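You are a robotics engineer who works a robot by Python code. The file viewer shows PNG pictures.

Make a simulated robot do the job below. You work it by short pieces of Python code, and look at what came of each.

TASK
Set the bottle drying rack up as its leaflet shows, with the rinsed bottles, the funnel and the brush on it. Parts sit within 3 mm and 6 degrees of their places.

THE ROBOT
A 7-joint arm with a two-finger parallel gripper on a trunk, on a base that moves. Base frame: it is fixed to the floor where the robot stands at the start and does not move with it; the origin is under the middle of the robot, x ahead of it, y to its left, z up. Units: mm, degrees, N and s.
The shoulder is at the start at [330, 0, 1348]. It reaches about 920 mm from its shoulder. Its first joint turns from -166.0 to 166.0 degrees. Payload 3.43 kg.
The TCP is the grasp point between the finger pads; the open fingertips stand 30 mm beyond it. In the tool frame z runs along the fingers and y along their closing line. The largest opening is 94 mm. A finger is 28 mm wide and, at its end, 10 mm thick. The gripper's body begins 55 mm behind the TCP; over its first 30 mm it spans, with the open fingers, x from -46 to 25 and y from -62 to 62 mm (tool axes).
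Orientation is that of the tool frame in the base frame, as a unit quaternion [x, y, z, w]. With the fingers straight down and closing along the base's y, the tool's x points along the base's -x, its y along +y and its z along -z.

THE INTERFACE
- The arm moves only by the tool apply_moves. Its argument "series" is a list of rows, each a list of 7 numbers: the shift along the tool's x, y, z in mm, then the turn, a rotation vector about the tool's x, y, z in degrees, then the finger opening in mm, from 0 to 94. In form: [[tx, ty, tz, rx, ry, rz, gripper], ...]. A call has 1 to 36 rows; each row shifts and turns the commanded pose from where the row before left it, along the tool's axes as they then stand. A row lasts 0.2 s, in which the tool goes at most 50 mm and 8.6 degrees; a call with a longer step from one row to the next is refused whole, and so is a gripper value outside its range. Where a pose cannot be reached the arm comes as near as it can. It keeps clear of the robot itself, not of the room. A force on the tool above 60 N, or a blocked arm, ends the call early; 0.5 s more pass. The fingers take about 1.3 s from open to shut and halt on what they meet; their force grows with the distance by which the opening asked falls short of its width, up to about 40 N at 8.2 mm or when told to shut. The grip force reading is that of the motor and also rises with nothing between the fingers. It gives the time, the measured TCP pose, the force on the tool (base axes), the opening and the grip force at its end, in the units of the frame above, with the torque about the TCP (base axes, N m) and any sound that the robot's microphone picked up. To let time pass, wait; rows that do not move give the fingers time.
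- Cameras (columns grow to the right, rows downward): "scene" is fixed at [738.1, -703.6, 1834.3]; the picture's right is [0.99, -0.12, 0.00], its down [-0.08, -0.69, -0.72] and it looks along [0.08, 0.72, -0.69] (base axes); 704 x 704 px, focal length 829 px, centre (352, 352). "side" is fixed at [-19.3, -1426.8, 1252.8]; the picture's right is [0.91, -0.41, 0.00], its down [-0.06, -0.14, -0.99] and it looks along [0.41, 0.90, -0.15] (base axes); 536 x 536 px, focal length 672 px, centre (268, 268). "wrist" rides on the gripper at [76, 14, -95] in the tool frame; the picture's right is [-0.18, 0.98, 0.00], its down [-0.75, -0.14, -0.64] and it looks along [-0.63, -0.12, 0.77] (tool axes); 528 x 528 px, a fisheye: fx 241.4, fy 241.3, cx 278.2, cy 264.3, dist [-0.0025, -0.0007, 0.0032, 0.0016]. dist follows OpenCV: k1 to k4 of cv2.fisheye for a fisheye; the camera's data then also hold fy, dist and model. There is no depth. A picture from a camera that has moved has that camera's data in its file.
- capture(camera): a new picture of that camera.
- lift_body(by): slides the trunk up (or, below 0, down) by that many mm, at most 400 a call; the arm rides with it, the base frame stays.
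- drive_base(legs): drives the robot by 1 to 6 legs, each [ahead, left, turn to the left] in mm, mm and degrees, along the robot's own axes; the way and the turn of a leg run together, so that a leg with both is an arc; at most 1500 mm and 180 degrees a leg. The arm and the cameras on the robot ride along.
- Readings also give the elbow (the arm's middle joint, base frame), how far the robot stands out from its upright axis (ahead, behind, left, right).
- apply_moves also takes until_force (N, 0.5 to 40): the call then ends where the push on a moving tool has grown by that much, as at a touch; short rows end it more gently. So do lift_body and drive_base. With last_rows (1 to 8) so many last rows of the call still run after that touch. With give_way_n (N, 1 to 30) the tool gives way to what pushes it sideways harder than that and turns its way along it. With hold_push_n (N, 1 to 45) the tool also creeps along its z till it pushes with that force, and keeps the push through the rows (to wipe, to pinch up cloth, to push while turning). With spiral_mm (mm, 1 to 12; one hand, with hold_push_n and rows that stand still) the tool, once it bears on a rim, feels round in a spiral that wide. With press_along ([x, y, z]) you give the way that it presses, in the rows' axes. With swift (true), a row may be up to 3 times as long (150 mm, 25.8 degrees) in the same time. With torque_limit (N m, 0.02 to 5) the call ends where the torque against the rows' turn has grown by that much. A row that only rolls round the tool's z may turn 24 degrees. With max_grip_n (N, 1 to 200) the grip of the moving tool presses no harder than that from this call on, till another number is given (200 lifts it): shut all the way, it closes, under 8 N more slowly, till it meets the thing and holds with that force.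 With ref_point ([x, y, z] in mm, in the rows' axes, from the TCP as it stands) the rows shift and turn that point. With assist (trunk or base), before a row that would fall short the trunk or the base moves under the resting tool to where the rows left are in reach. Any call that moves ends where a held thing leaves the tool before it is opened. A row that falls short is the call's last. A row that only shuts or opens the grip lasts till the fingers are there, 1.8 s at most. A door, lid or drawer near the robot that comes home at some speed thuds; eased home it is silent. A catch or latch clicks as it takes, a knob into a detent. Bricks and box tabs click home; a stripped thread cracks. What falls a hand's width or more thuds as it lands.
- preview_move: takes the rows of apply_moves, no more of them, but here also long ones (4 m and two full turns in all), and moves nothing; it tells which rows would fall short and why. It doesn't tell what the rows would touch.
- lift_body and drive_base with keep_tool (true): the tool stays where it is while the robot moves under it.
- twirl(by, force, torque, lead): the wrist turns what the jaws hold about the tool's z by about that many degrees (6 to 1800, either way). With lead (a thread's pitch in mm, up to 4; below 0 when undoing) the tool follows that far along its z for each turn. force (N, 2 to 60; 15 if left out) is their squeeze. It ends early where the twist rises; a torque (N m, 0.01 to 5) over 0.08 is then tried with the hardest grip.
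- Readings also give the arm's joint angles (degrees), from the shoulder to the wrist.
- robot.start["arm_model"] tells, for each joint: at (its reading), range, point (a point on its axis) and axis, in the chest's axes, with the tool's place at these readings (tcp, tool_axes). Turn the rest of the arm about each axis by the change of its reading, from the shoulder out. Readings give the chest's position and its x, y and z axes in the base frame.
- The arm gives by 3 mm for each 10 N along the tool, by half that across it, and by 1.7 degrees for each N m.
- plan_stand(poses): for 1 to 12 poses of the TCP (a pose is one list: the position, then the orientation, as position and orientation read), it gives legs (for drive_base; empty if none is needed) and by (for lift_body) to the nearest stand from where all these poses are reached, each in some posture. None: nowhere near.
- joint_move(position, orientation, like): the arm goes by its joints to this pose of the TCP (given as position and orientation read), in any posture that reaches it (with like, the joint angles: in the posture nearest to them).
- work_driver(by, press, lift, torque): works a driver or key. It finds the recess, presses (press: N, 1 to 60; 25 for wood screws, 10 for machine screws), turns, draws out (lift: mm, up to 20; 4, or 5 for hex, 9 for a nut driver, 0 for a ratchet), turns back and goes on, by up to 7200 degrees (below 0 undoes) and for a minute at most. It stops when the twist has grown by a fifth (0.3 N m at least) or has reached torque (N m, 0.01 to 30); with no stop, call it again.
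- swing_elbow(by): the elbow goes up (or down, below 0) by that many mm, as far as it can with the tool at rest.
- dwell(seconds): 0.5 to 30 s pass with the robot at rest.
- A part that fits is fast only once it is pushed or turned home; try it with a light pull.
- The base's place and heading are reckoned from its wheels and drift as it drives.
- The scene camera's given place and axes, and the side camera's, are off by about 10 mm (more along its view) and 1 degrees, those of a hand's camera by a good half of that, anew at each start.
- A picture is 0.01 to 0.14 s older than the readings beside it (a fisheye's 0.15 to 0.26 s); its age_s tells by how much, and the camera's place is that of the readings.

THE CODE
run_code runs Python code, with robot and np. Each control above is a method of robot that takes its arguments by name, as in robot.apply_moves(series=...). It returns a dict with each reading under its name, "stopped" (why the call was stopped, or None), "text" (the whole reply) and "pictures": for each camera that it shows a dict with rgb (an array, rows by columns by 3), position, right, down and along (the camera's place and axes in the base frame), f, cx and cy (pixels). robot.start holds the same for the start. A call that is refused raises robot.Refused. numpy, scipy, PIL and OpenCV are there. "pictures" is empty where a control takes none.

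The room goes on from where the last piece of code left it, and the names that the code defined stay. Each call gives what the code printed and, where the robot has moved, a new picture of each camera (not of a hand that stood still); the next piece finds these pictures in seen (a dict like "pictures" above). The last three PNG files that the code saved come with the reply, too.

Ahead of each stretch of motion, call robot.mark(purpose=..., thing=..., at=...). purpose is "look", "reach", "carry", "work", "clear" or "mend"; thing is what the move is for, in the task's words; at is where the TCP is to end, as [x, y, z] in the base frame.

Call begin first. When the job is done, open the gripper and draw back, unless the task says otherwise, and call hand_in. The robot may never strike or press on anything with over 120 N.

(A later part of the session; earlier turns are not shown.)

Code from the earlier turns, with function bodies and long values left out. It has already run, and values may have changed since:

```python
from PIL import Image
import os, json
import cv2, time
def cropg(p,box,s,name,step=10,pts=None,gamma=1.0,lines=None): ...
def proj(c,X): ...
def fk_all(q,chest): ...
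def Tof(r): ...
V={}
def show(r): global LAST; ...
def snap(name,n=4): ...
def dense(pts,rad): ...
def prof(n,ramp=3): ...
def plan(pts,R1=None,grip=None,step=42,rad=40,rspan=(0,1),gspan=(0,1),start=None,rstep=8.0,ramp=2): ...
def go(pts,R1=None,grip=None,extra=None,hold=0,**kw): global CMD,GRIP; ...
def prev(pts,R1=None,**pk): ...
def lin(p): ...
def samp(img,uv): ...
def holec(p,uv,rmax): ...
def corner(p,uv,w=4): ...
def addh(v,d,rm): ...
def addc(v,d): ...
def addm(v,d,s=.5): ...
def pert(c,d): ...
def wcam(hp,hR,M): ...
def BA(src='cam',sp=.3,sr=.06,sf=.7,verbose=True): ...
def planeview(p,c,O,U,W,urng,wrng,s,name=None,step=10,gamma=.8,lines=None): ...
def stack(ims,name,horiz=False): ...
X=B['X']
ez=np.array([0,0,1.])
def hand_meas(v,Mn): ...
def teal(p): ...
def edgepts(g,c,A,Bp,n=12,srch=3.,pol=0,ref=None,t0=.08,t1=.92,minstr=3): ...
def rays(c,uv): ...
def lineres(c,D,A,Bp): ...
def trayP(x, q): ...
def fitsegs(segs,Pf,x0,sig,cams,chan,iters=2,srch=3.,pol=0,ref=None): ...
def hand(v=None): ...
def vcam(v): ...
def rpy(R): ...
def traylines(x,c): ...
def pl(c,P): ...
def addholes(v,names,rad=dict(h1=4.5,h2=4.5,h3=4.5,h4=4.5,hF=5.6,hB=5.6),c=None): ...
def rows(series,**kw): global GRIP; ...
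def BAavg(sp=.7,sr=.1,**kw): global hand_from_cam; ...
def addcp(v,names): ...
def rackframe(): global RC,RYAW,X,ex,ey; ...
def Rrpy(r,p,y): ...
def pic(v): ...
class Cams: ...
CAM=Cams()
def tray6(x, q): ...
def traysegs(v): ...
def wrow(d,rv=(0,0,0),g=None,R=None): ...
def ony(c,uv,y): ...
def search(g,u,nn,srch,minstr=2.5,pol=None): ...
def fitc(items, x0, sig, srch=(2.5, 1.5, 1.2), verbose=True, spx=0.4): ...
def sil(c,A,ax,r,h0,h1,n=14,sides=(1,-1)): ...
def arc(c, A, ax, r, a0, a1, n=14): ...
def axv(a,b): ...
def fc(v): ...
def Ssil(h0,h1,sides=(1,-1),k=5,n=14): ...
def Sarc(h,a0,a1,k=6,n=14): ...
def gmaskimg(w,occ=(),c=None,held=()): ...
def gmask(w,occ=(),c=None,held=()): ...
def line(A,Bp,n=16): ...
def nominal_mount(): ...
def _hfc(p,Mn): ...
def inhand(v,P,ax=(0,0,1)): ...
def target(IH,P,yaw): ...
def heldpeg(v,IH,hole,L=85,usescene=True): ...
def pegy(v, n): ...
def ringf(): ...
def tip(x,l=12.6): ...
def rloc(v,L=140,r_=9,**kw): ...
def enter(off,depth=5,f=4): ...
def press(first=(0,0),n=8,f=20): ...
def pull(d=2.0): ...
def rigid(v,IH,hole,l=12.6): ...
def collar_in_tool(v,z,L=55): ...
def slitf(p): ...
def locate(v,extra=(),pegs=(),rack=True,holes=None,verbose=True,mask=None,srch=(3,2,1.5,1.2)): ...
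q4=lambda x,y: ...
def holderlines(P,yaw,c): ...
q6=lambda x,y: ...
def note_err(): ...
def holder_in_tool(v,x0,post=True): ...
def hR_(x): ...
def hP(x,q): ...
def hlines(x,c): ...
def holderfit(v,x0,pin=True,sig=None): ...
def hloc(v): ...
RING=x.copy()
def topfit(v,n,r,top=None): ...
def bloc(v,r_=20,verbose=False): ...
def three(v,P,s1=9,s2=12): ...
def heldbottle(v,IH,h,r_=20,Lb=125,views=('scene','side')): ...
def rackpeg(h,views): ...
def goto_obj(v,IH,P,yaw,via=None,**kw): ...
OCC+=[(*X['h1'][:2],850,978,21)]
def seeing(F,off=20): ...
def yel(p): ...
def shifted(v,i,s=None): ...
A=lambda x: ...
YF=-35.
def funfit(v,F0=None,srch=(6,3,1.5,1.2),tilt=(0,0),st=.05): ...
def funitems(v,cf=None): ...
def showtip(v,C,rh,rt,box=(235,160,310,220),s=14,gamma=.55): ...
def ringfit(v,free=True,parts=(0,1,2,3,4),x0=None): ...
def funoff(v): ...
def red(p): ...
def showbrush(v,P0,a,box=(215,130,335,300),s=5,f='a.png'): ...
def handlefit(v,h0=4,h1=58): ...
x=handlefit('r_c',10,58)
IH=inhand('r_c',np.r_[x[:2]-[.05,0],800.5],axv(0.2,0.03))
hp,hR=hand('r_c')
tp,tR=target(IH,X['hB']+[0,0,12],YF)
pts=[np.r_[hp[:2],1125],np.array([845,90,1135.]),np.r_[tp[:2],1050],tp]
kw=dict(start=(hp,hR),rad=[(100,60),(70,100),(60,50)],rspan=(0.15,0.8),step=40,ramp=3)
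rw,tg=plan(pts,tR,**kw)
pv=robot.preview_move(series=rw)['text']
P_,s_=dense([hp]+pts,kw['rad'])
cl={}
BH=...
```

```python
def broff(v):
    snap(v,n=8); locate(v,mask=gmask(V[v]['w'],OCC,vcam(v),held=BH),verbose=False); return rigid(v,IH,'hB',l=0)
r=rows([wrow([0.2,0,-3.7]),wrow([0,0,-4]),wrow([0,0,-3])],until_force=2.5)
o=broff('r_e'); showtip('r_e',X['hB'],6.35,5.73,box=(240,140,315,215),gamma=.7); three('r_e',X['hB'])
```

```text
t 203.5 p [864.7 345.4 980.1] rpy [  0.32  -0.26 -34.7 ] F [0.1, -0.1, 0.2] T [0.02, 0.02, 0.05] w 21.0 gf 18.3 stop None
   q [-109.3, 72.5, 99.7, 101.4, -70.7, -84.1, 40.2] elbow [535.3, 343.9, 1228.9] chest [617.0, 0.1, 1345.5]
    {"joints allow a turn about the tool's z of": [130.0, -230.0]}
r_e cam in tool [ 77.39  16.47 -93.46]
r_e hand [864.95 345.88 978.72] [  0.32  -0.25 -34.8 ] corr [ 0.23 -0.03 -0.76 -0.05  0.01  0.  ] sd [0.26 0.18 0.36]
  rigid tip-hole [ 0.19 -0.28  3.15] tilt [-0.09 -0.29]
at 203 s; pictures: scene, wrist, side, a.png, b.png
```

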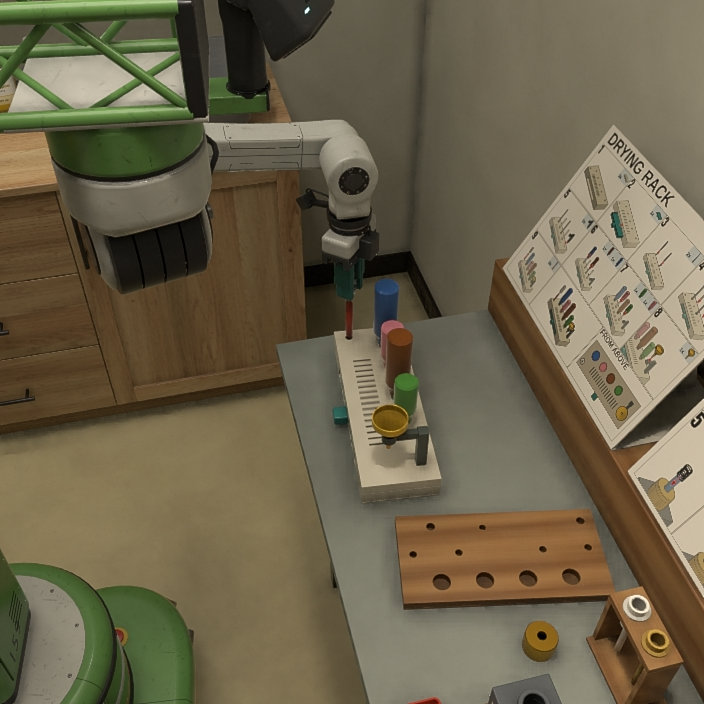

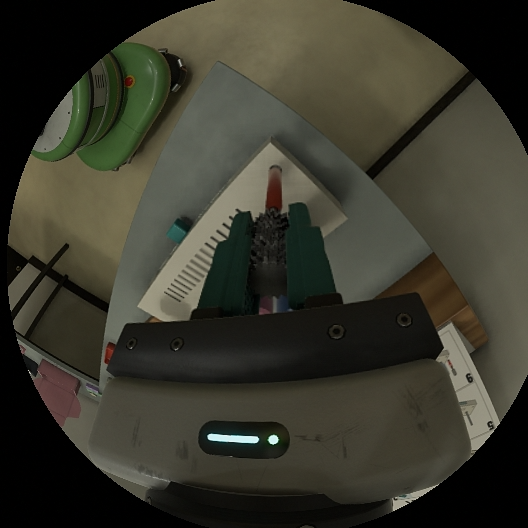

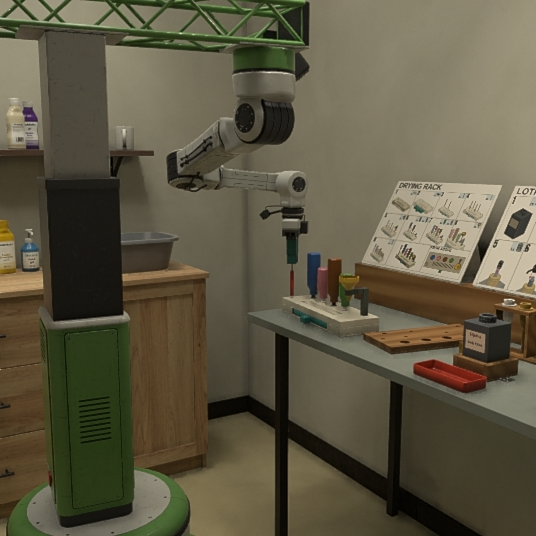

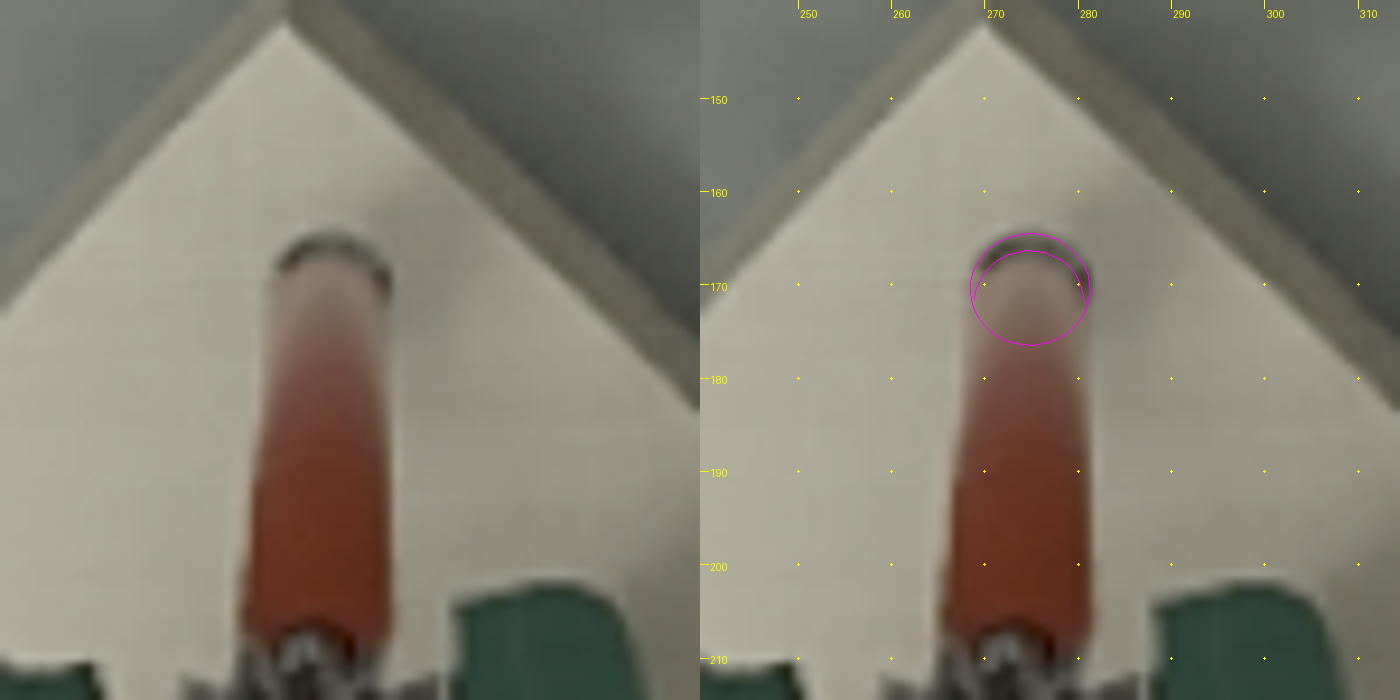

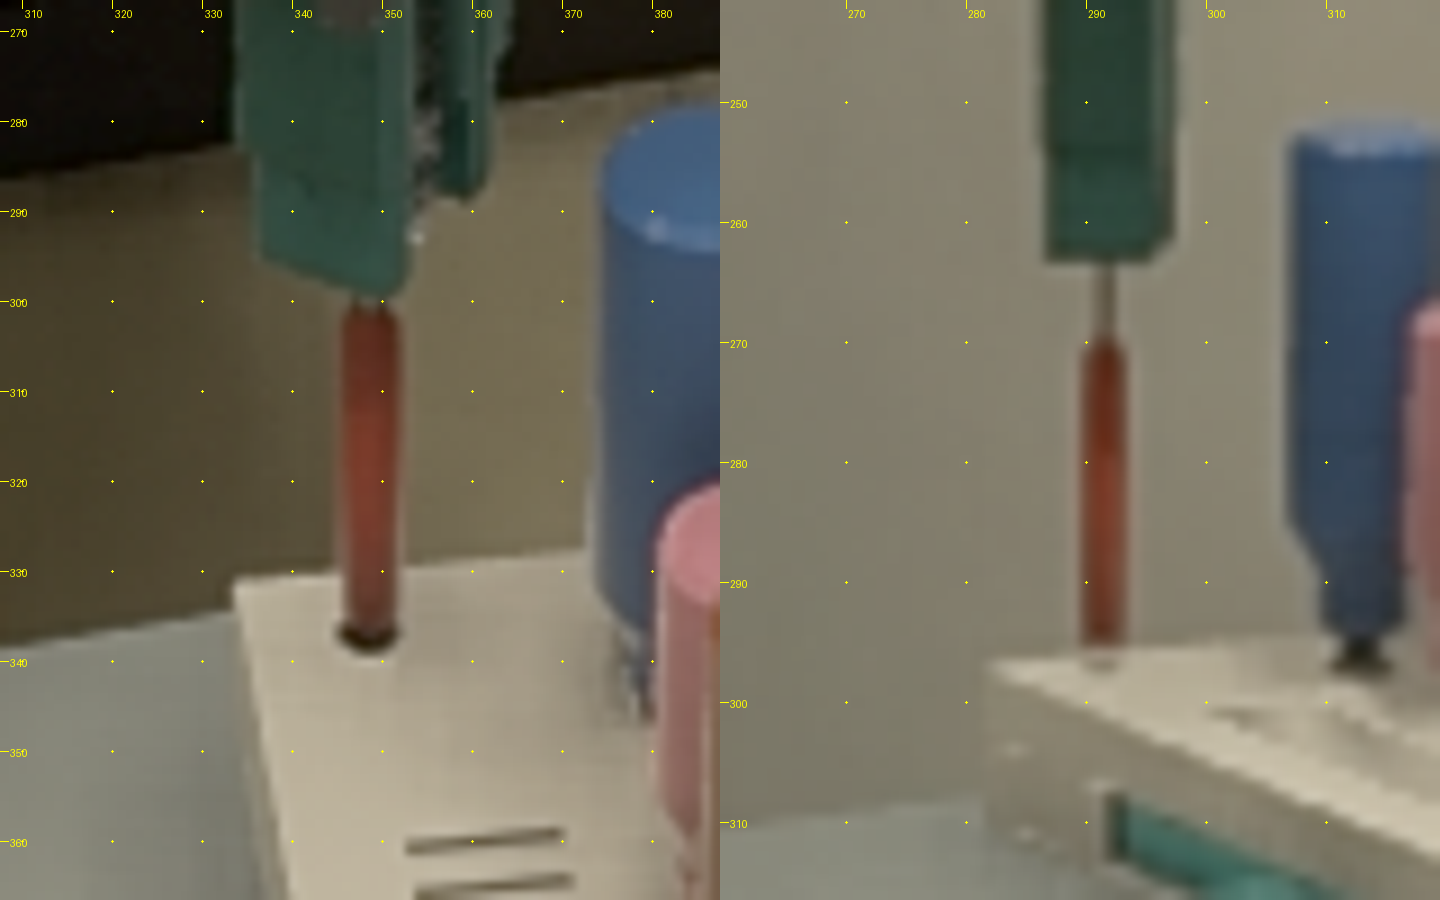

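```python
r=rows([wrow([0,0.5,-2])]+[wrow([0,0,-2.2])]*18,until_force=3)
o=broff('r_f'); showtip('r_f',X['hB'],6.35,5.73,box=(240,140,315,215),gamma=.7); three('r_f',X['hB'])
```

```text
t 206.5 p [865.6 346.  955.2] rpy [  0.18  -0.18 -34.69] F [-0.9, -0.4, 1.7] T [-0.03, 0.02, -0.01] w 21.0 gf 18.1 stop stopped in row 13: the force on the tool changed by as much as was asked; the commanded pose now lies on the row's line, as far along as the tool got
   q [-109.2, 70.5, 101.2, 99.6, -68.7, -82.5, 41.0] elbow [536.7, 342.7, 1215.1] chest [617.0, 0.1, 1345.5]
    {"joints allow a turn about the tool's z of": [130.0, -240.0], 'stopped in row 13': "the force on the tool changed by as much as was asked; the commanded pose now lies on the row's line, as far along as the tool got"}
r_f cam in tool [ 77.68  15.27 -95.  ]
r_f hand [865.65 346.2  955.22] [  0.24  -0.17 -34.8 ] corr [ 0.48  0.11 -0.14  0.02 -0.02 -0.02] sd [0.23 0.16 0.34]
  rigid tip-hole [  0.62   0.   -20.36] tilt [ 0.03 -0.27]
at 206 s; pictures: scene, wrist, side, a.png, b.png
```

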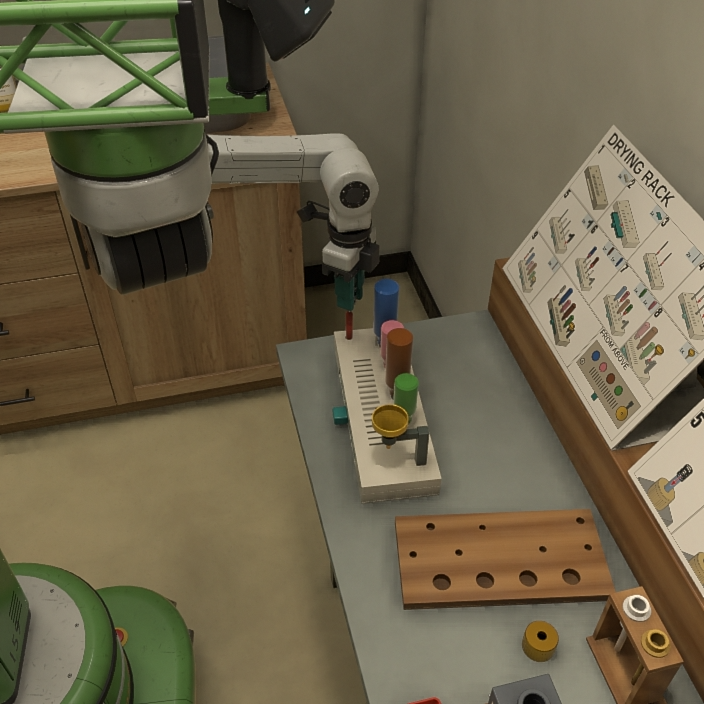

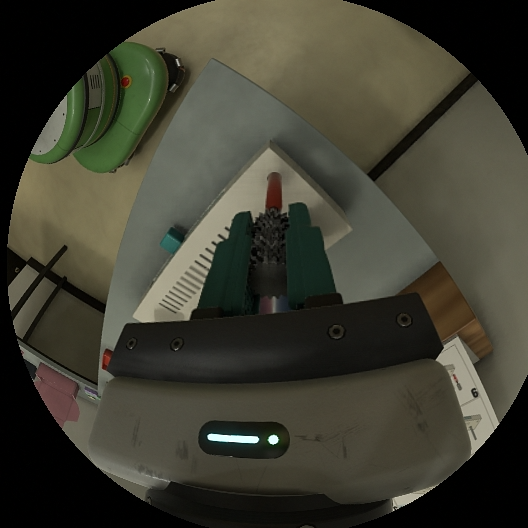

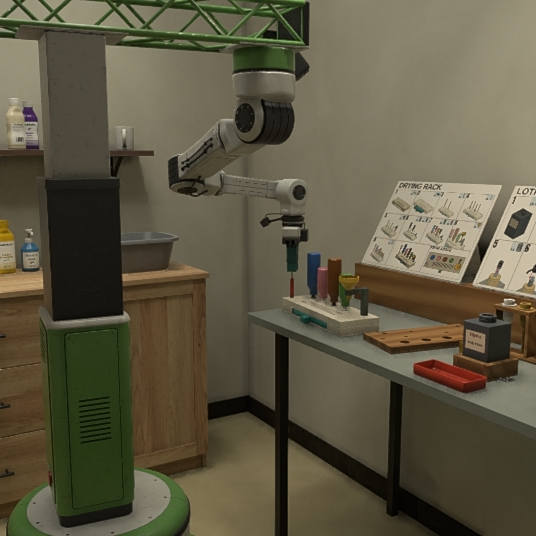

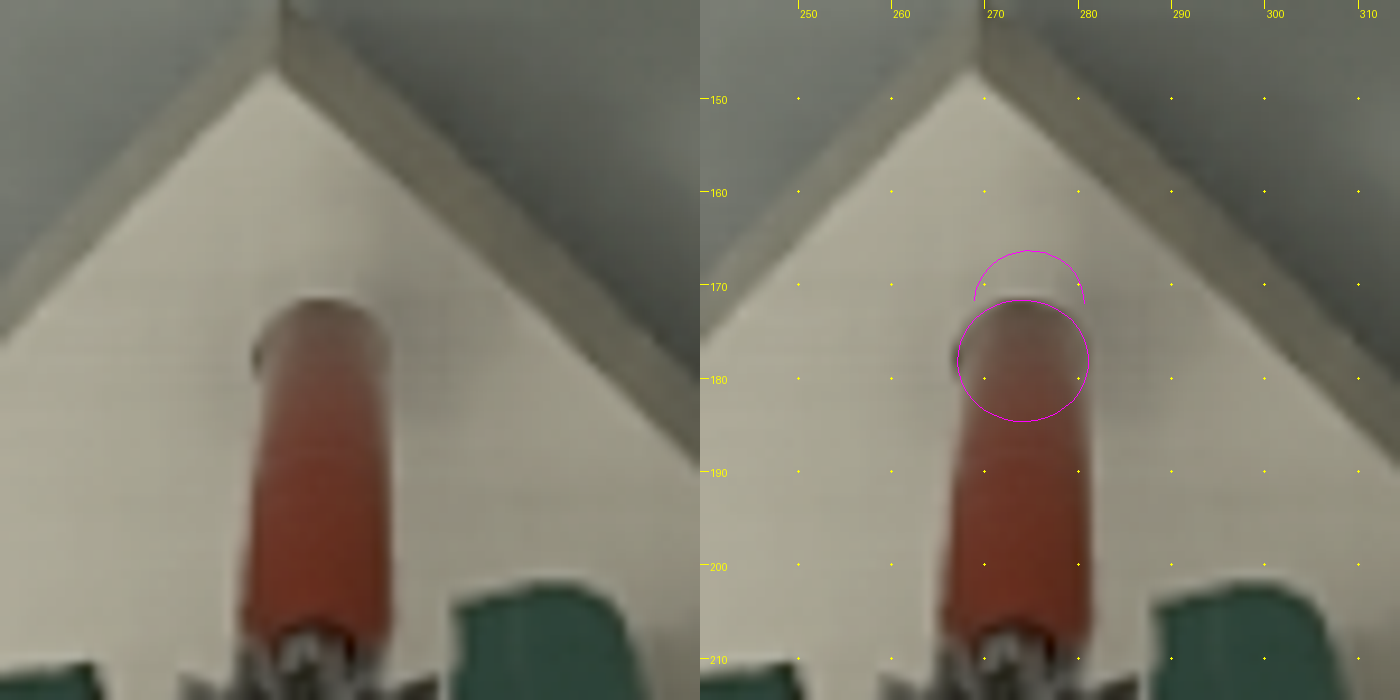

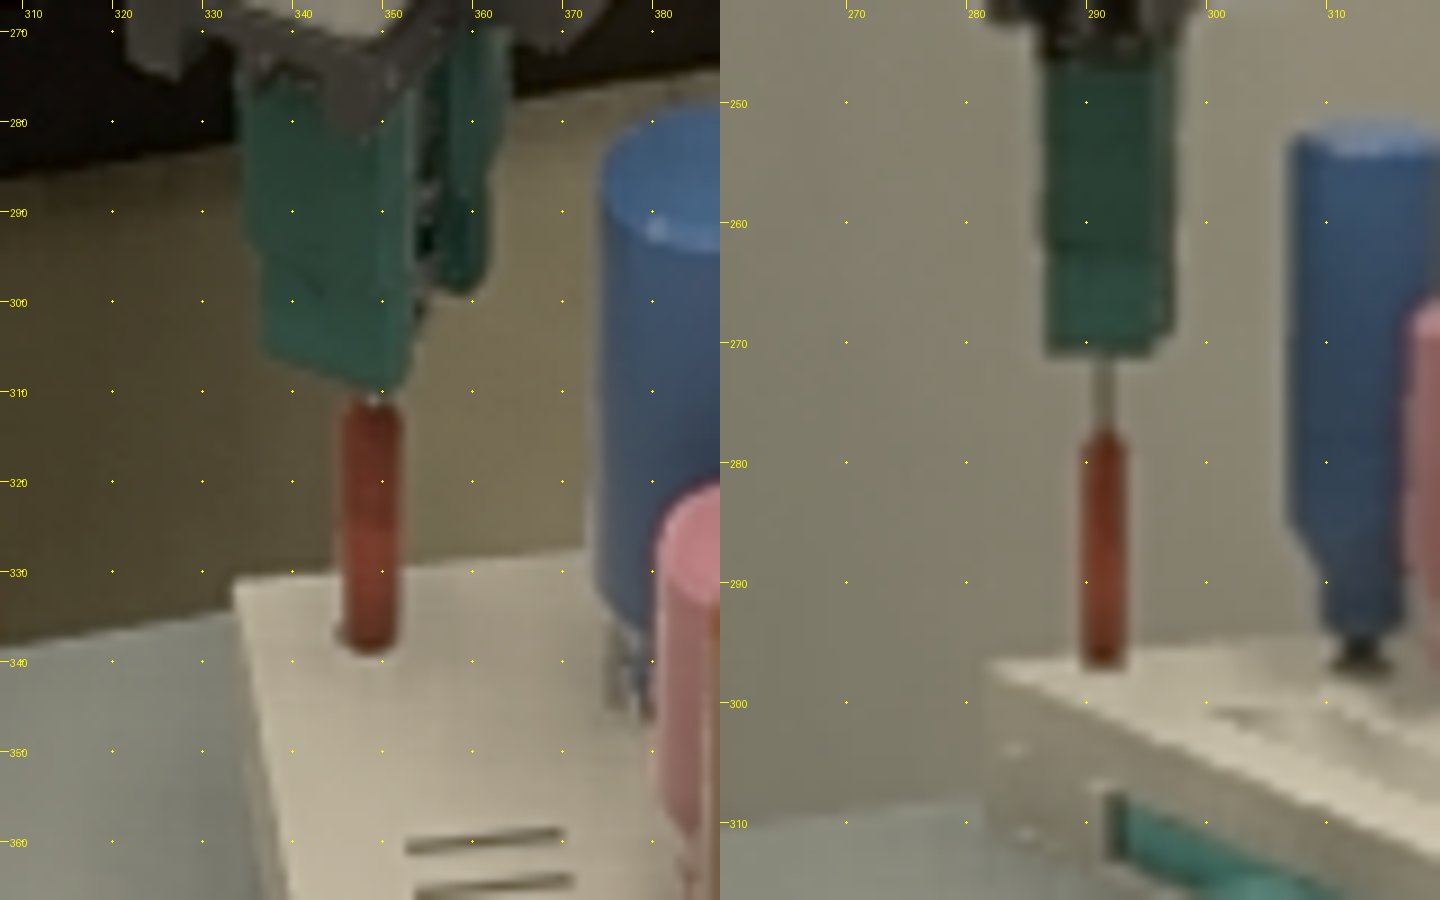

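```python
robot.mark(purpose='clear',thing='brush',at=[865.6,346.2,1060])
r=rows([wrow([0,0,0],g=48)])
snap('r_g',n=8); locate('r_g',mask=gmask(V['r_g']['w'],OCC,vcam('r_g'),held=BH),verbose=False)
def brushfit(v,wr=True):
    it=[(v+':scene',fc(v+':scene'),Ssil(6,54,n=10)),(v+':side',fc(v+':side'),Ssil(6,54,n=6))]
    if wr: it+=[(v,fc(v),Ssil(10,54,n=12),dict(mask=gmask(V[v]['w'])))]
    x,sd,E=fitc(it,[*X['hB'],0,0,5.73],[.7,.7,.01,3,3,.3],srch=(3,1.5,1.2)); print('brush off',x[:2]-X['hB'][:2],'tilt',x[3:5],sd[3:5]); return x
x=brushfit('r_g'); showbrush('r_g',X['hB']-[0,0,20],ez)
```

```text
t 207.2 p [865.8 347.  955. ] rpy [  0.18  -0.18 -34.69] F [0.2, 0.1, -0.2] T [-0.03, 0.0, -0.05] w 48.3 gf 0.1 stop None
   q [-109.0, 70.5, 101.2, 99.4, -68.7, -82.6, 41.0] elbow [537.1, 343.1, 1215.3] chest [617.1, 0.1, 1345.5]
    {'mean force': [0.22, -0.08, 0.64], "joints allow a turn about the tool's z of": [130.0, -240.0]}
r_g cam in tool [ 77.54  14.88 -95.2 ]
r_g hand [866.45 346.48 954.88] [  0.23  -0.19 -34.79] corr [ 1.09 -0.46 -0.38  0.01 -0.03 -0.05] sd [0.23 0.23 0.53]
   r_g:scene:20/0.25/0.12 r_g:side:12/0.11/0.17 r_g:24/-0.09/0.17
brush off [ 0.68 -0.37] tilt [ 0.32 -0.6 ] [0.42 0.54]
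at 207 s; pictures: scene, wrist, side, a.png
```

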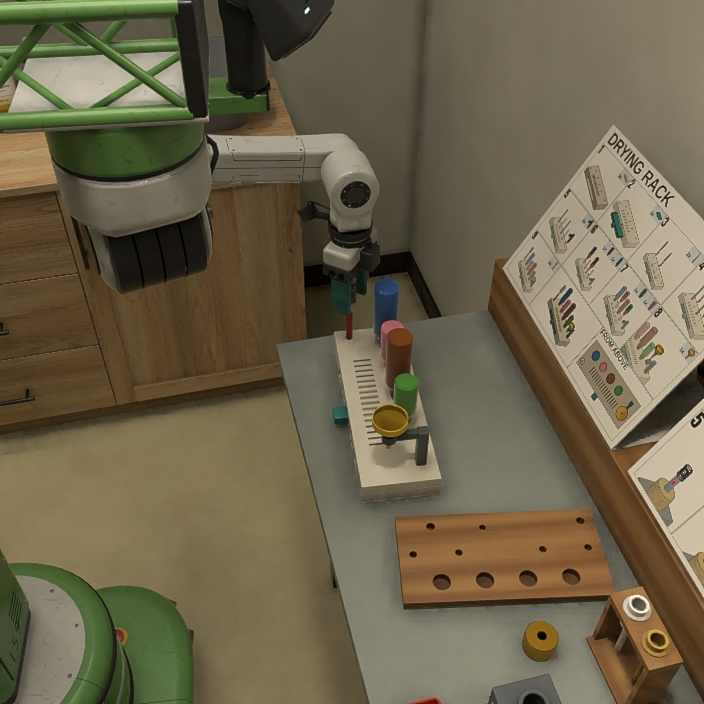

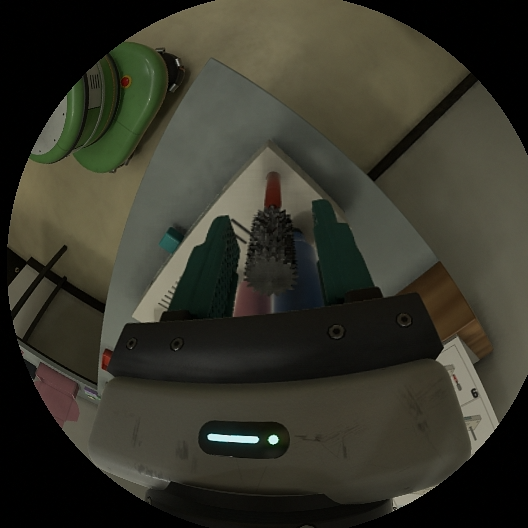

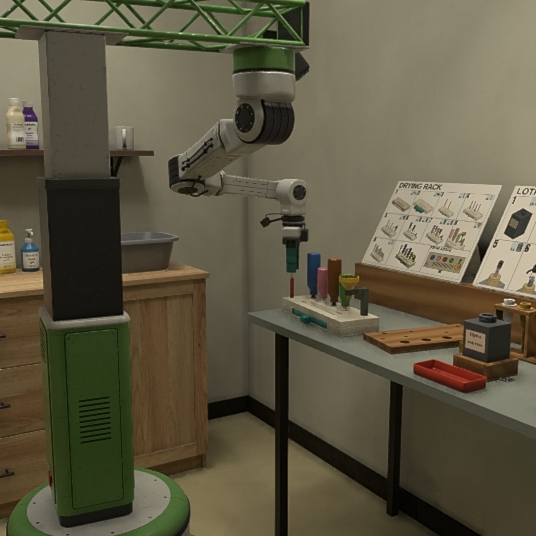

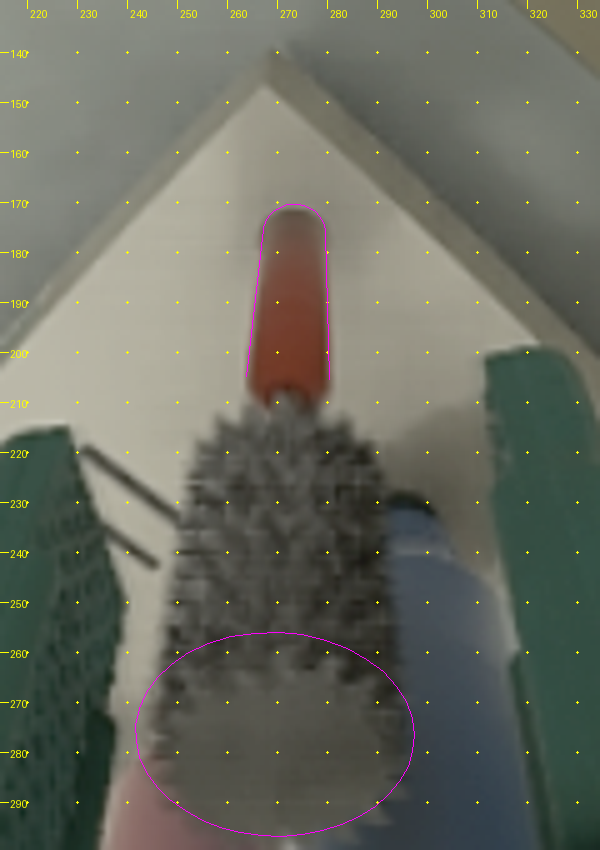

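```python
hp,hR=hand('r_g'); tp=np.array([785,310,1100.])
robot.mark(purpose='clear',thing='brush',at=[float(v) for v in tp])
pts=[np.r_[hp[:2],1075],tp]; kw=dict(start=(hp,hR),grip=80,rad=[(50,45)],gspan=(.3,.9),step=36)
rw,tg=plan(pts,hR,**kw); print(robot.preview_move(series=rw)['text'][:300])
r=go(pts,hR,**kw)
OCC.append((*X['hB'][:2],840,972,14))
snap('end',n=10); locate('end',holes=[],mask=gmask(V['end']['w'],OCC,vcam('end')))
x=brushfit('end',wr=False)
cropg(pic('end:scene'),(310,260,470,510),4,'a.png',gamma=.8,step=0); i1=Image.open('a.png').copy()
cropg(pic('end:side'),(270,230,395,355),8,'a.png',gamma=.8,step=0); stack([i1,Image.open('a.png').copy()],'a.png',True)
```

```text
every row is in reach
t 209.5 p [ 782.7  308.5 1098.7] rpy [  0.39  -0.48 -34.91] F [-0.2, -0.8, 0.4] T [-0.01, -0.04, -0.01] w 80.1 gf 0.1 stop None
   q [-122.7, 81.3, 91.2, 121.5, -81.8, -93.0, 36.1] elbow [448.4, 328.7, 1289.4] chest [617.0, 0.1, 1346.2]
    {"joints allow a turn about the tool's z of": [130.0, -210.0]}
   rows 8 miss [-2.3 -1.5 -1.3] [-0.03 -0.33 -0.13]
end cam in tool [ 77.26  14.83 -96.55]
   end:5/0.08/0.10 end:2/-0.11/0.04 end:23/-0.02/0.08 end:96/-0.47/0.19
end hand [ 783.63  310.01 1099.37] [  0.57  -0.44 -34.81] corr [ 1.21  1.54 -0.22  0.09 -0.08  0.07] sd [0.42 0.37 0.52]
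   end:scene:20/0.01/0.25 end:side:12/0.04/0.14
brush off [ 0.61 -0.49] tilt [-0.49 -2.78] [0.6  1.72]
at 209 s; pictures: scene, wrist, side, a.png
```

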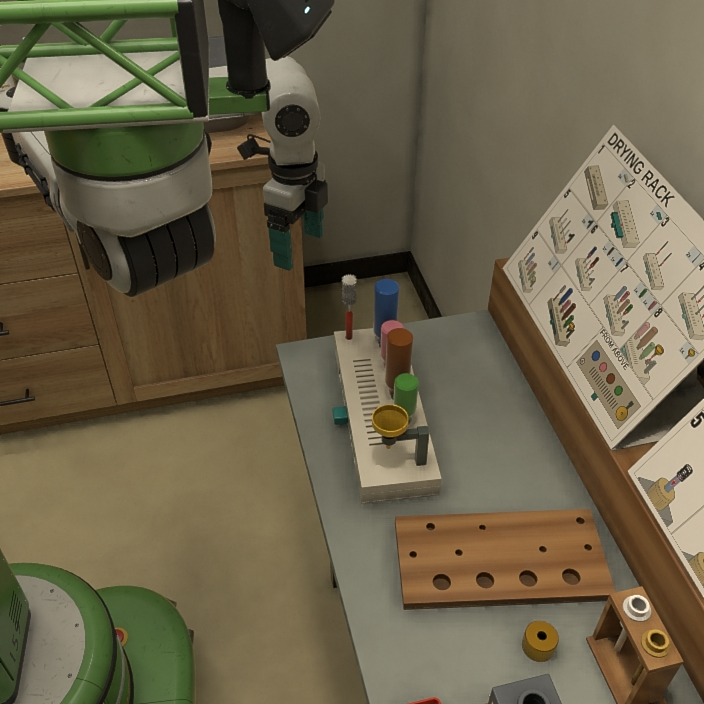

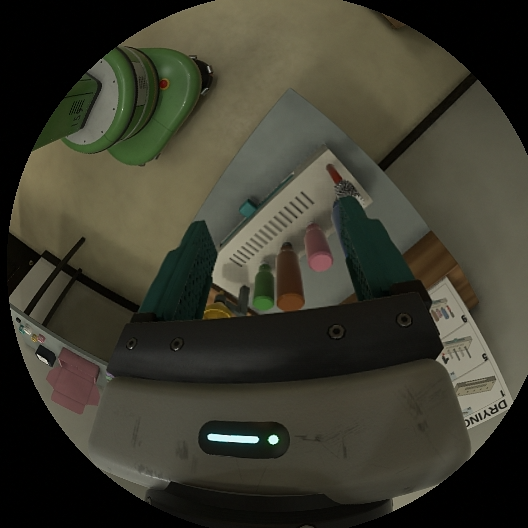

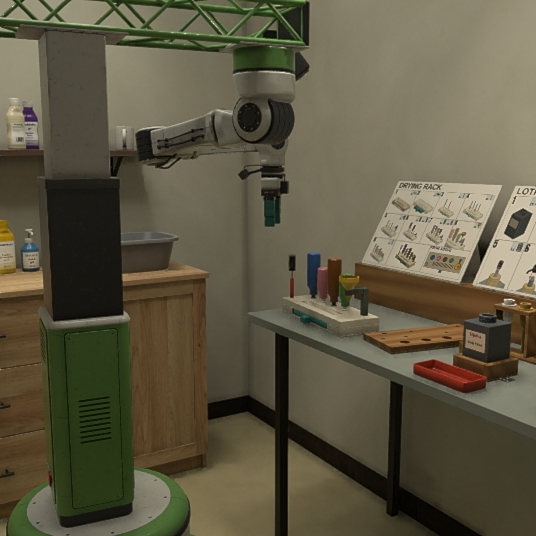

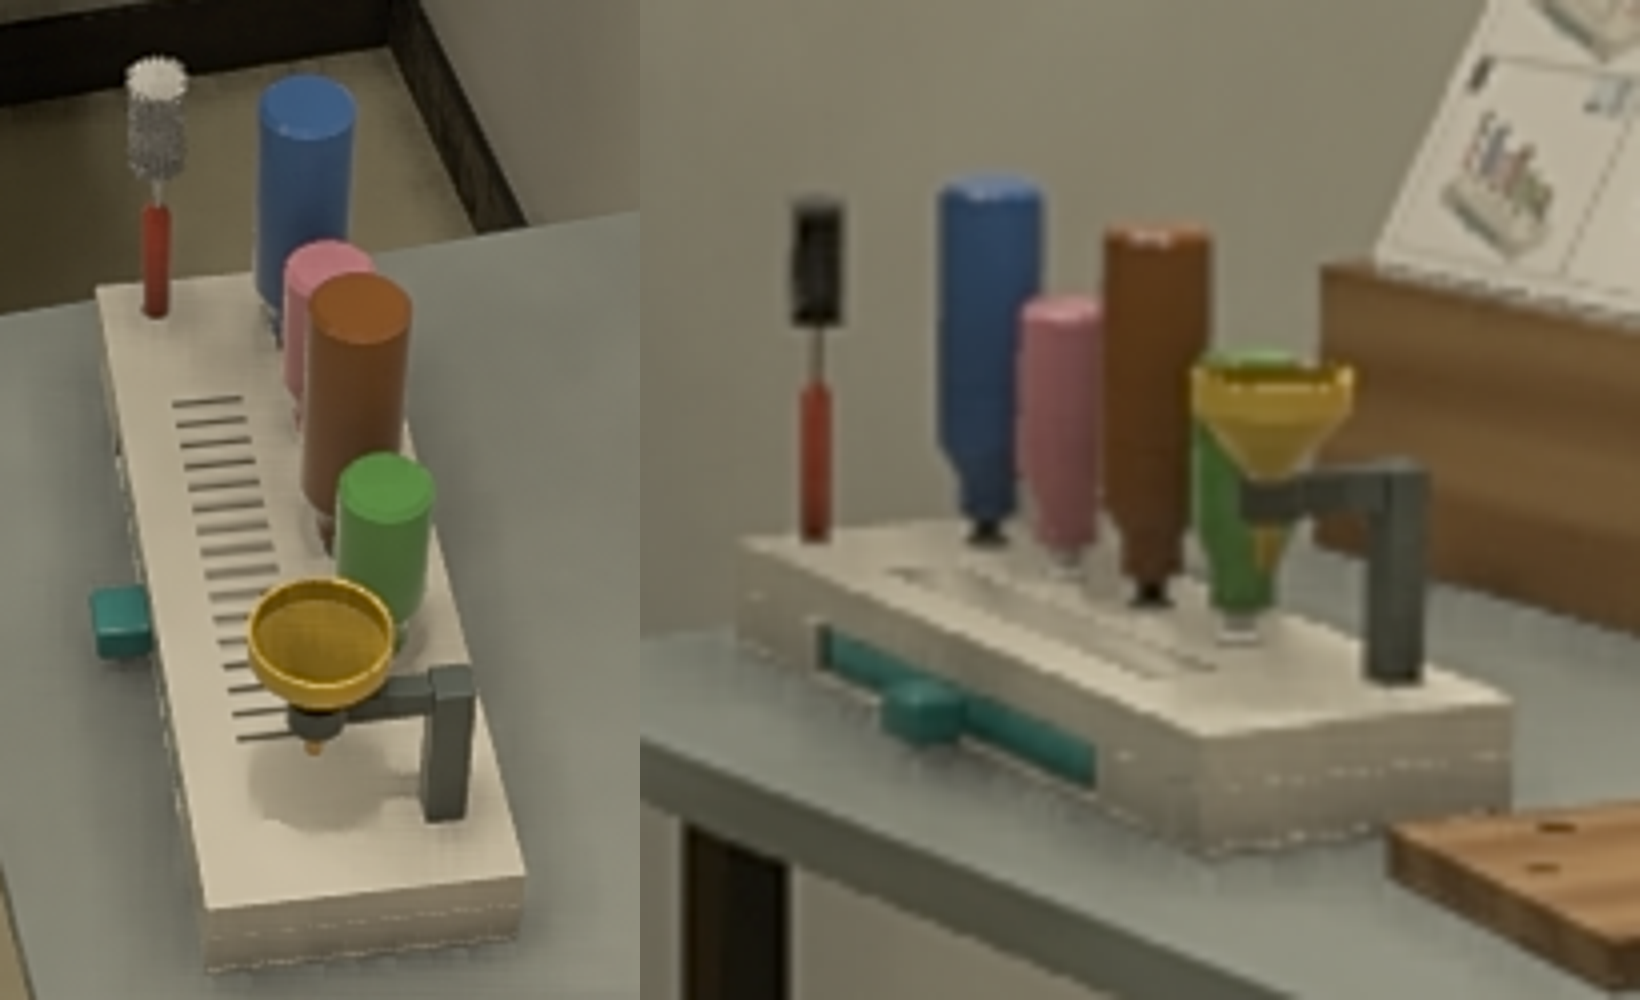

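```python
S_,D_='end:scene','end:side'; mw=dict(mask=gmask(V['end']['w']))
def top(v,r_,L,a0=0,a1=350): return (v,fc(v),Sarc(L-2.3,a0,a1,k=5,n=30))+((dict(mask=gmask(V[v]['w'])),) if ':' not in v else ())
def sl(v,h0,h1,sides=(1,-1)): return (v,fc(v),Ssil(h0,h1,sides=sides,n=8))+((dict(mask=gmask(V[v]['w'])),) if ':' not in v else ())
spec={'blue':('h1',20,125,852.,[top(S_,20,125,90,270),sl(S_,70,118),sl(D_,90,118),top('b3d',20,125),sl('b2h',35,115)]),
      'pink':('h2',18,88,850.5,[top(S_,18,88,130,250),sl('end',35,80),top('end',18,88,90,270),top('b4d',18,88,90,270),sl('b4d',40,80)]),
      'brown':('h3',20,125,852.,[top(S_,20,125,90,270),sl(S_,60,118),sl('end',35,115),sl('f_e',35,115),sl(D_,90,118)]),
      'green':('h4',18,88,850.5,[top(S_,18,88,90,270),sl(S_,50,82),sl('end',35,80),sl('f_e',35,80),top('f_e',18,88,90,270),sl('f_h',35,80)])}
for n,(h,r_,L,z0,it) in spec.items():
    x,sd,E=fitc(it,[*X[h][:2],z0,0,0,r_],[3,3,1.5,3,3,.3],verbose=False)
    print(n,'mouth off',x[:2]-X[h][:2],'top off',(x[:3]+L*A(x))[:2]-X[h][:2],'z %.1f'%x[2],'tilt',x[3:5])
it=[]
for v in (S_,'r_a'):
    it+=[(v,fc(v),lambda x,c:arc(c,x[:3],A(x),26.05,0,354,60),dict(pol=None)),(v,fc(v),lambda x,c:arc(c,x[:3],A(x),24.26,0,354,60),dict(pol=1))]
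it+=[('r_a',fc('r_a'),lambda x,c:arc(c,x[:3]-35*A(x),A(x),3.67,-80,80,10),dict(pol=1))]
x,sd,E=fitc([it[1],it[3],it[4]],[*RING[:2],948,0,0],[3,3,3,3,3],verbose=False); print('funnel rim off',x[:2]-RING[:2],'z',x[2],'tilt',x[3:5])
it=[(S_,fc(S_),Ssil(6,54,n=10)),(D_,fc(D_),Ssil(6,54,n=6)),('end',fc('end'),Ssil(6,50,n=8),mw),(S_,fc(S_),lambda x,c:arc(c,x[:3]+130.3*A(x),A(x),11.3,0,350,30),dict(pol=-1))]
x,sd,E=fitc(it,[*X['hB'],0,0,5.73],[.7,.7,.01,3,3,.3],srch=(3,1.5,1.2),verbose=False); print('brush off',x[:2]-X['hB'][:2],'tilt',x[3:5],sd[3:5])
# leaflet and surroundings
cropg(pic('f_a'),(445,320,528,420),8,'a.png',gamma=.8,step=0); i1=Image.open('a.png').copy()
cropg(pic(S_),(495,120,704,450),3.2,'a.png',gamma=1,step=0); stack([i1,Image.open('a.png').copy()],'a.png',True)
stack([Image.fromarray(robot.start['pictures']['scene']['rgb']),Image.fromarray(pic(S_)['rgb'])],'b.png',True)
stack([Image.fromarray(robot.start['pictures']['side']['rgb']),Image.fromarray(pic(D_)['rgb'])],'c.png',True)
```

```text
blue mouth off [1.07 1.12] top off [-0.08 -0.84] z 852.3 tilt [-0.53 -0.9 ]
pink mouth off [ 1.56 -1.82] top off [0.54 1.16] z 852.2 tilt [-0.66  1.94]
brown mouth off [-1.98 -2.47] top off [1.6  0.95] z 851.2 tilt [1.64 1.57]
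green mouth off [ 2.03 -1.07] top off [1.88 0.79] z 852.1 tilt [-0.09  1.21]
funnel rim off [ 0.14 -0.51] z 949.950414949933 tilt [0.74 0.33]
brush off [ 0.68 -0.17] tilt [ 0.   -0.03] [0.17 0.24]
at 209 s; pictures: a.png, b.png, c.png
```

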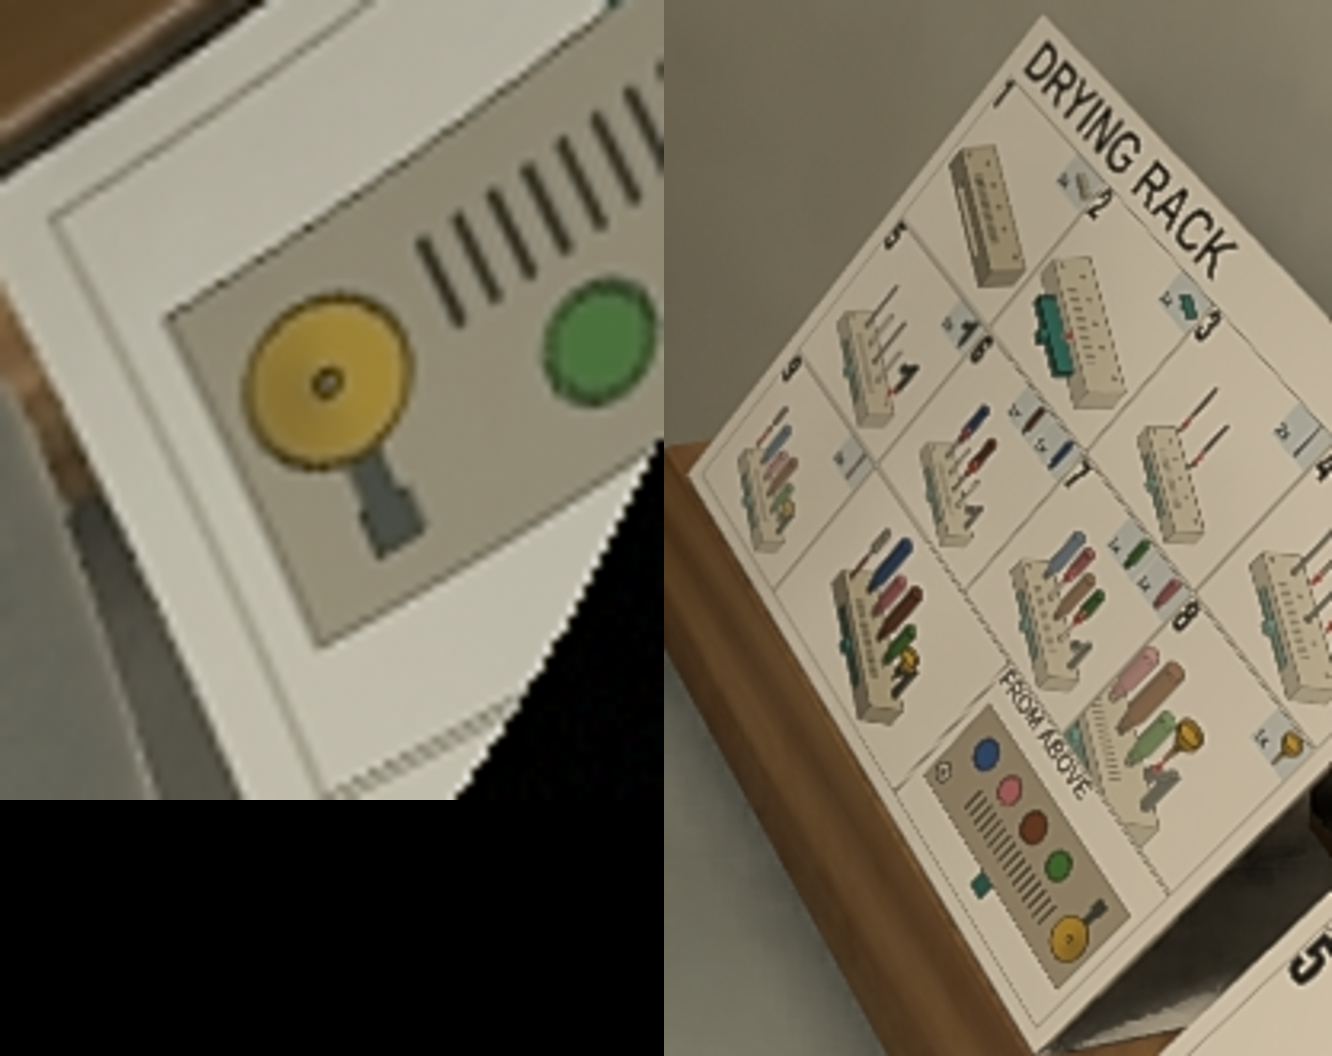

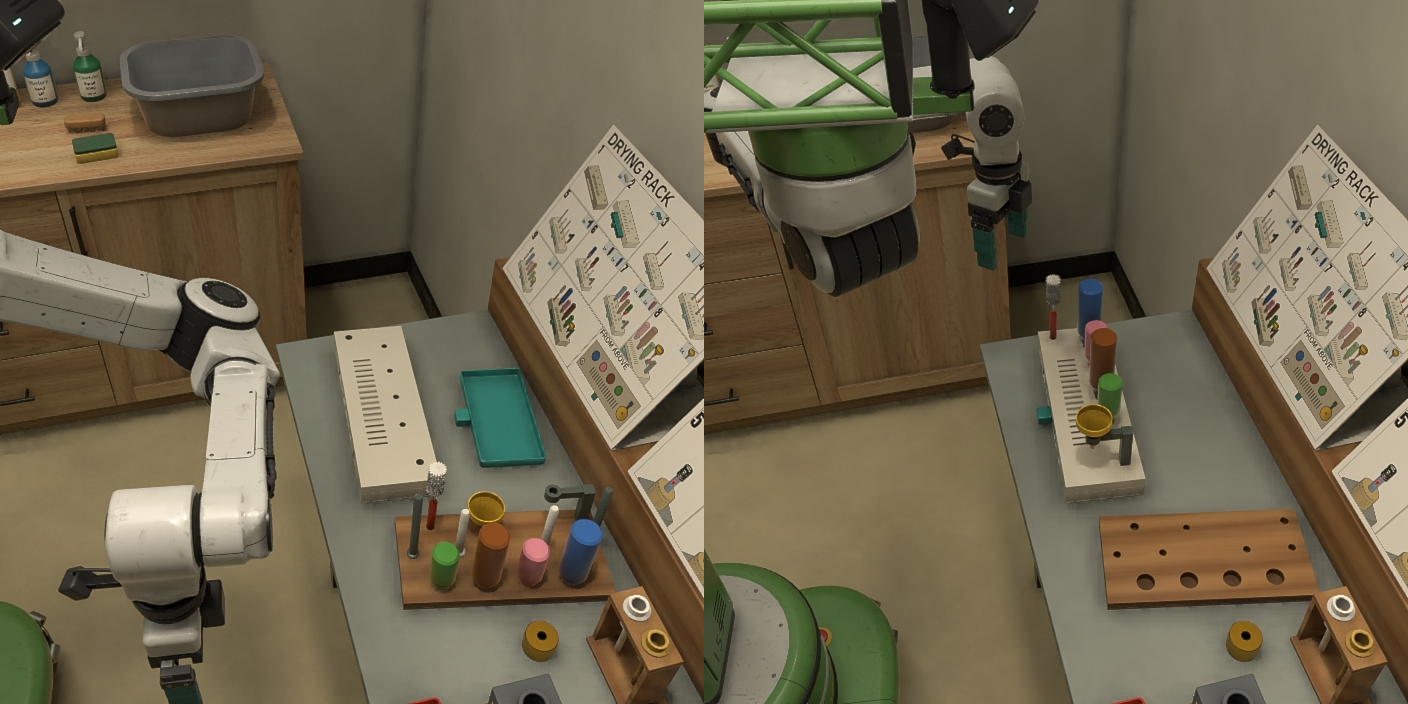

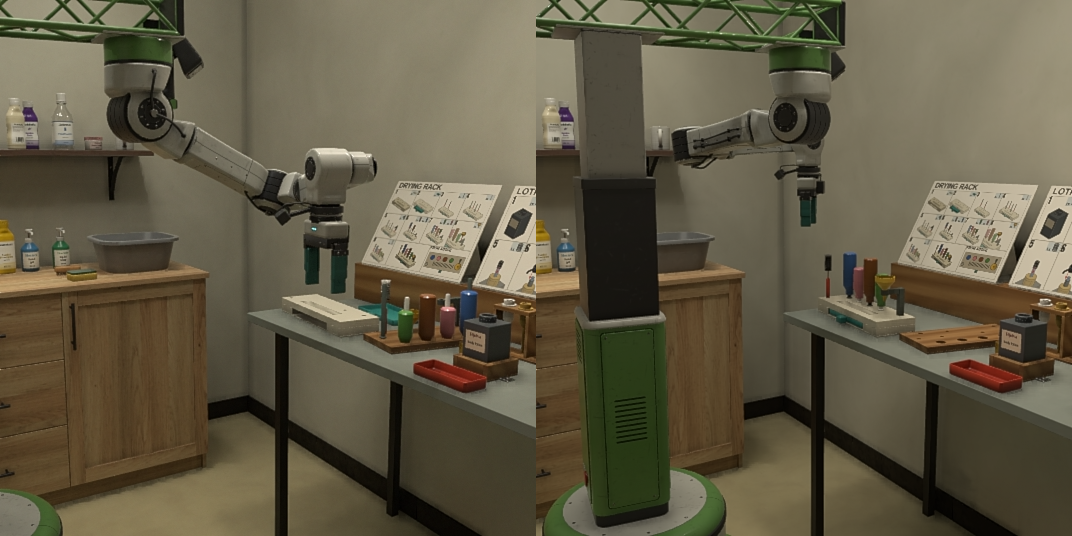

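```python
def vis(v,h):
    # mask out other things standing between the camera and this bottle
    c=CAM[v]; oth=[o for o in OCC if np.hypot(o[0]-X[h][0],o[1]-X[h][1])>10 and np.hypot(o[0]-c['t'][0],o[1]-c['t'][1])<np.hypot(*(X[h][:2]-c['t'][:2]))]
    if ':' not in v: return gmask(V[v]['w'],oth,c)
    n=pic(v)['rgb'].shape[0]; m=np.zeros((n,n),np.uint8)
    for o in oth:
        P=np.vstack([arc(c,np.array([o[0],o[1],z]),ez,o[4]+3,0,350,24)[0] for z in (o[2],o[3])]); cv2.fillConvexPoly(m,cv2.convexHull(proj(c,P).round().astype(np.int32)),1)
    return lambda u:m[u[:,1].round().astype(int),u[:,0].round().astype(int)]==0
import cv2
views={'blue':['b2h','b3d',S_,D_],'pink':['b4d','end',S_,D_],'brown':['b4d','f_d','f_e','f_h','end',S_,D_,'b3c:scene','b3c:side'],'green':['f_d','f_e','f_h','end',S_,'f_c:scene','f_c:side']}
res={}
for n,(h,r_,L,z0,_) in spec.items():
    x0=[*X[h][:2],z0,0,0,r_,11]; sg=[2,2,1,2,2,.3,.5]; it=[]
    for v in views[n]:
        i=len(x0); x0+=[0,0,0]; sg+=[.5]*3; cf=shifted(v,i); m=dict(mask=vis(v,h))
        topv=v in('b3d','b4d') and not (n=='pink')
        if not topv: it+=[(v,cf,Ssil(36,L-6,n=10),m)]
        if 'side' not in v: it+=[(v,cf,Sarc(L-2.3,0 if topv else 95,350 if topv else 265,k=5,n=24),m)]
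        if 'side' in v or v=='end' or v.endswith('c:scene'): it+=[(v,cf,Ssil(2,10,k=6,n=4),m)]
    x,sd,E=fitc(it,x0,sg,srch=(3,1.5,1.2,1.2)); res[n]=(x,it)
    print(n,'mouth off',x[:2]-X[h][:2],'top off',(x[:3]+L*A(x))[:2]-X[h][:2],'z %.1f'%x[2],'tilt',x[3:5],'r',x[5:7],'sd',sd[:2])
ims=[]
for n,v in (('brown','f_e'),('brown','f_h'),('brown','end'),('brown','b3c:scene'),('brown',D_),('green','f_h'),('green','f_c:scene'),('pink','end')):
    h=spec[n][0]; c=CAM[v]; u=proj(c,X[h]+[0,0,15]).astype(int); hw=14 if 'side' in v else 20
    cropg(pic(v),(u[0]-hw,u[1]-hw,u[0]+hw,u[1]+hw),200/hw,'a.png',gamma=.7,step=0,lines=[proj(c,arc(c,np.r_[X[h][:2],spec[n][3]],ez,11,-90,90,20)[0])]); ims.append(Image.open('a.png').copy())
stack(ims[:4],'a.png',True); stack(ims[4:],'b.png',True); stack([Image.open('a.png').copy(),Image.open('b.png').copy()],'a.png',False); os.remove('b.png')
```

```text
b2h:18/0.04/0.53 b2h:23/0.15/0.42 b3d:24/-0.12/0.23 end:scene:15/0.39/0.33 end:scene:24/0.04/0.09 end:side:14/0.12/0.05 end:side:4/0.05/0.05
blue mouth off [2.9  4.04] top off [-0.18 -1.  ] z 852.3 tilt [-1.41 -2.31] r [19.76 10.9 ] sd [0.64 0.95]
   b4d:13/-0.03/0.32 b4d:23/-0.01/0.23 end:16/0.23/0.31 end:16/0.12/0.33 end:6/-0.07/0.42 end:scene:8/-0.08/0.13 end:scene:20/0.01/0.15 end:side:10/-0.01/0.27 end:side:4/0.01/0.32
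pink mouth off [ 0.67 -1.01] top off [0.75 0.94] z 851.7 tilt [0.06 1.27] r [17.97 10.97] sd [0.43 0.5 ]
   b4d:23/-0.17/0.19 f_d:20/-0.15/0.60 f_d:24/-0.01/0.23 f_e:20/-0.04/0.56 f_e:16/0.02/0.28 f_h:16/-0.10/0.53 end:15/0.45/0.26 end:5/-0.35/0.18 end:scene:15/0.52/0.34 end:scene:24/0.04/0.10 end:side:14/0.32/0.28 end:side:4/0.18/0.03 b3c:scene:17/0.28/0.33 b3c:scene:24/0.05/0.16 b3c:scene:3/-0.17/0.19 b3c:side:14/0.20/0.11 b3c:side:4/0.17/0.00
brown mouth off [ 0.22 -1.  ] top off [ 1.04 -0.12] z 852.8 tilt [0.37 0.4 ] r [19.56 11.59] sd [0.31 0.4 ]
   f_d:16/0.20/0.38 f_d:24/-0.10/0.27 f_e:16/0.37/0.48 f_e:24/-0.11/0.30 f_h:11/0.19/0.33 f_h:24/-0.11/0.29 end:10/0.07/0.44 end:1/-0.88/0.00 end:8/-0.07/0.15 end:scene:18/-0.14/0.39 end:scene:24/-0.02/0.27 f_c:scene:16/0.06/0.55 f_c:scene:24/0.03/0.22 f_c:scene:4/-0.26/0.24 f_c:side:5/-0.18/0.06 f_c:side:8/0.11/0.07
green mouth off [ 2.32 -0.81] top off [1.9  1.13] z 851.5 tilt [-0.27  1.26] r [17.5  11.55] sd [0.33 0.34]
at 209 s; pictures: a.png
```

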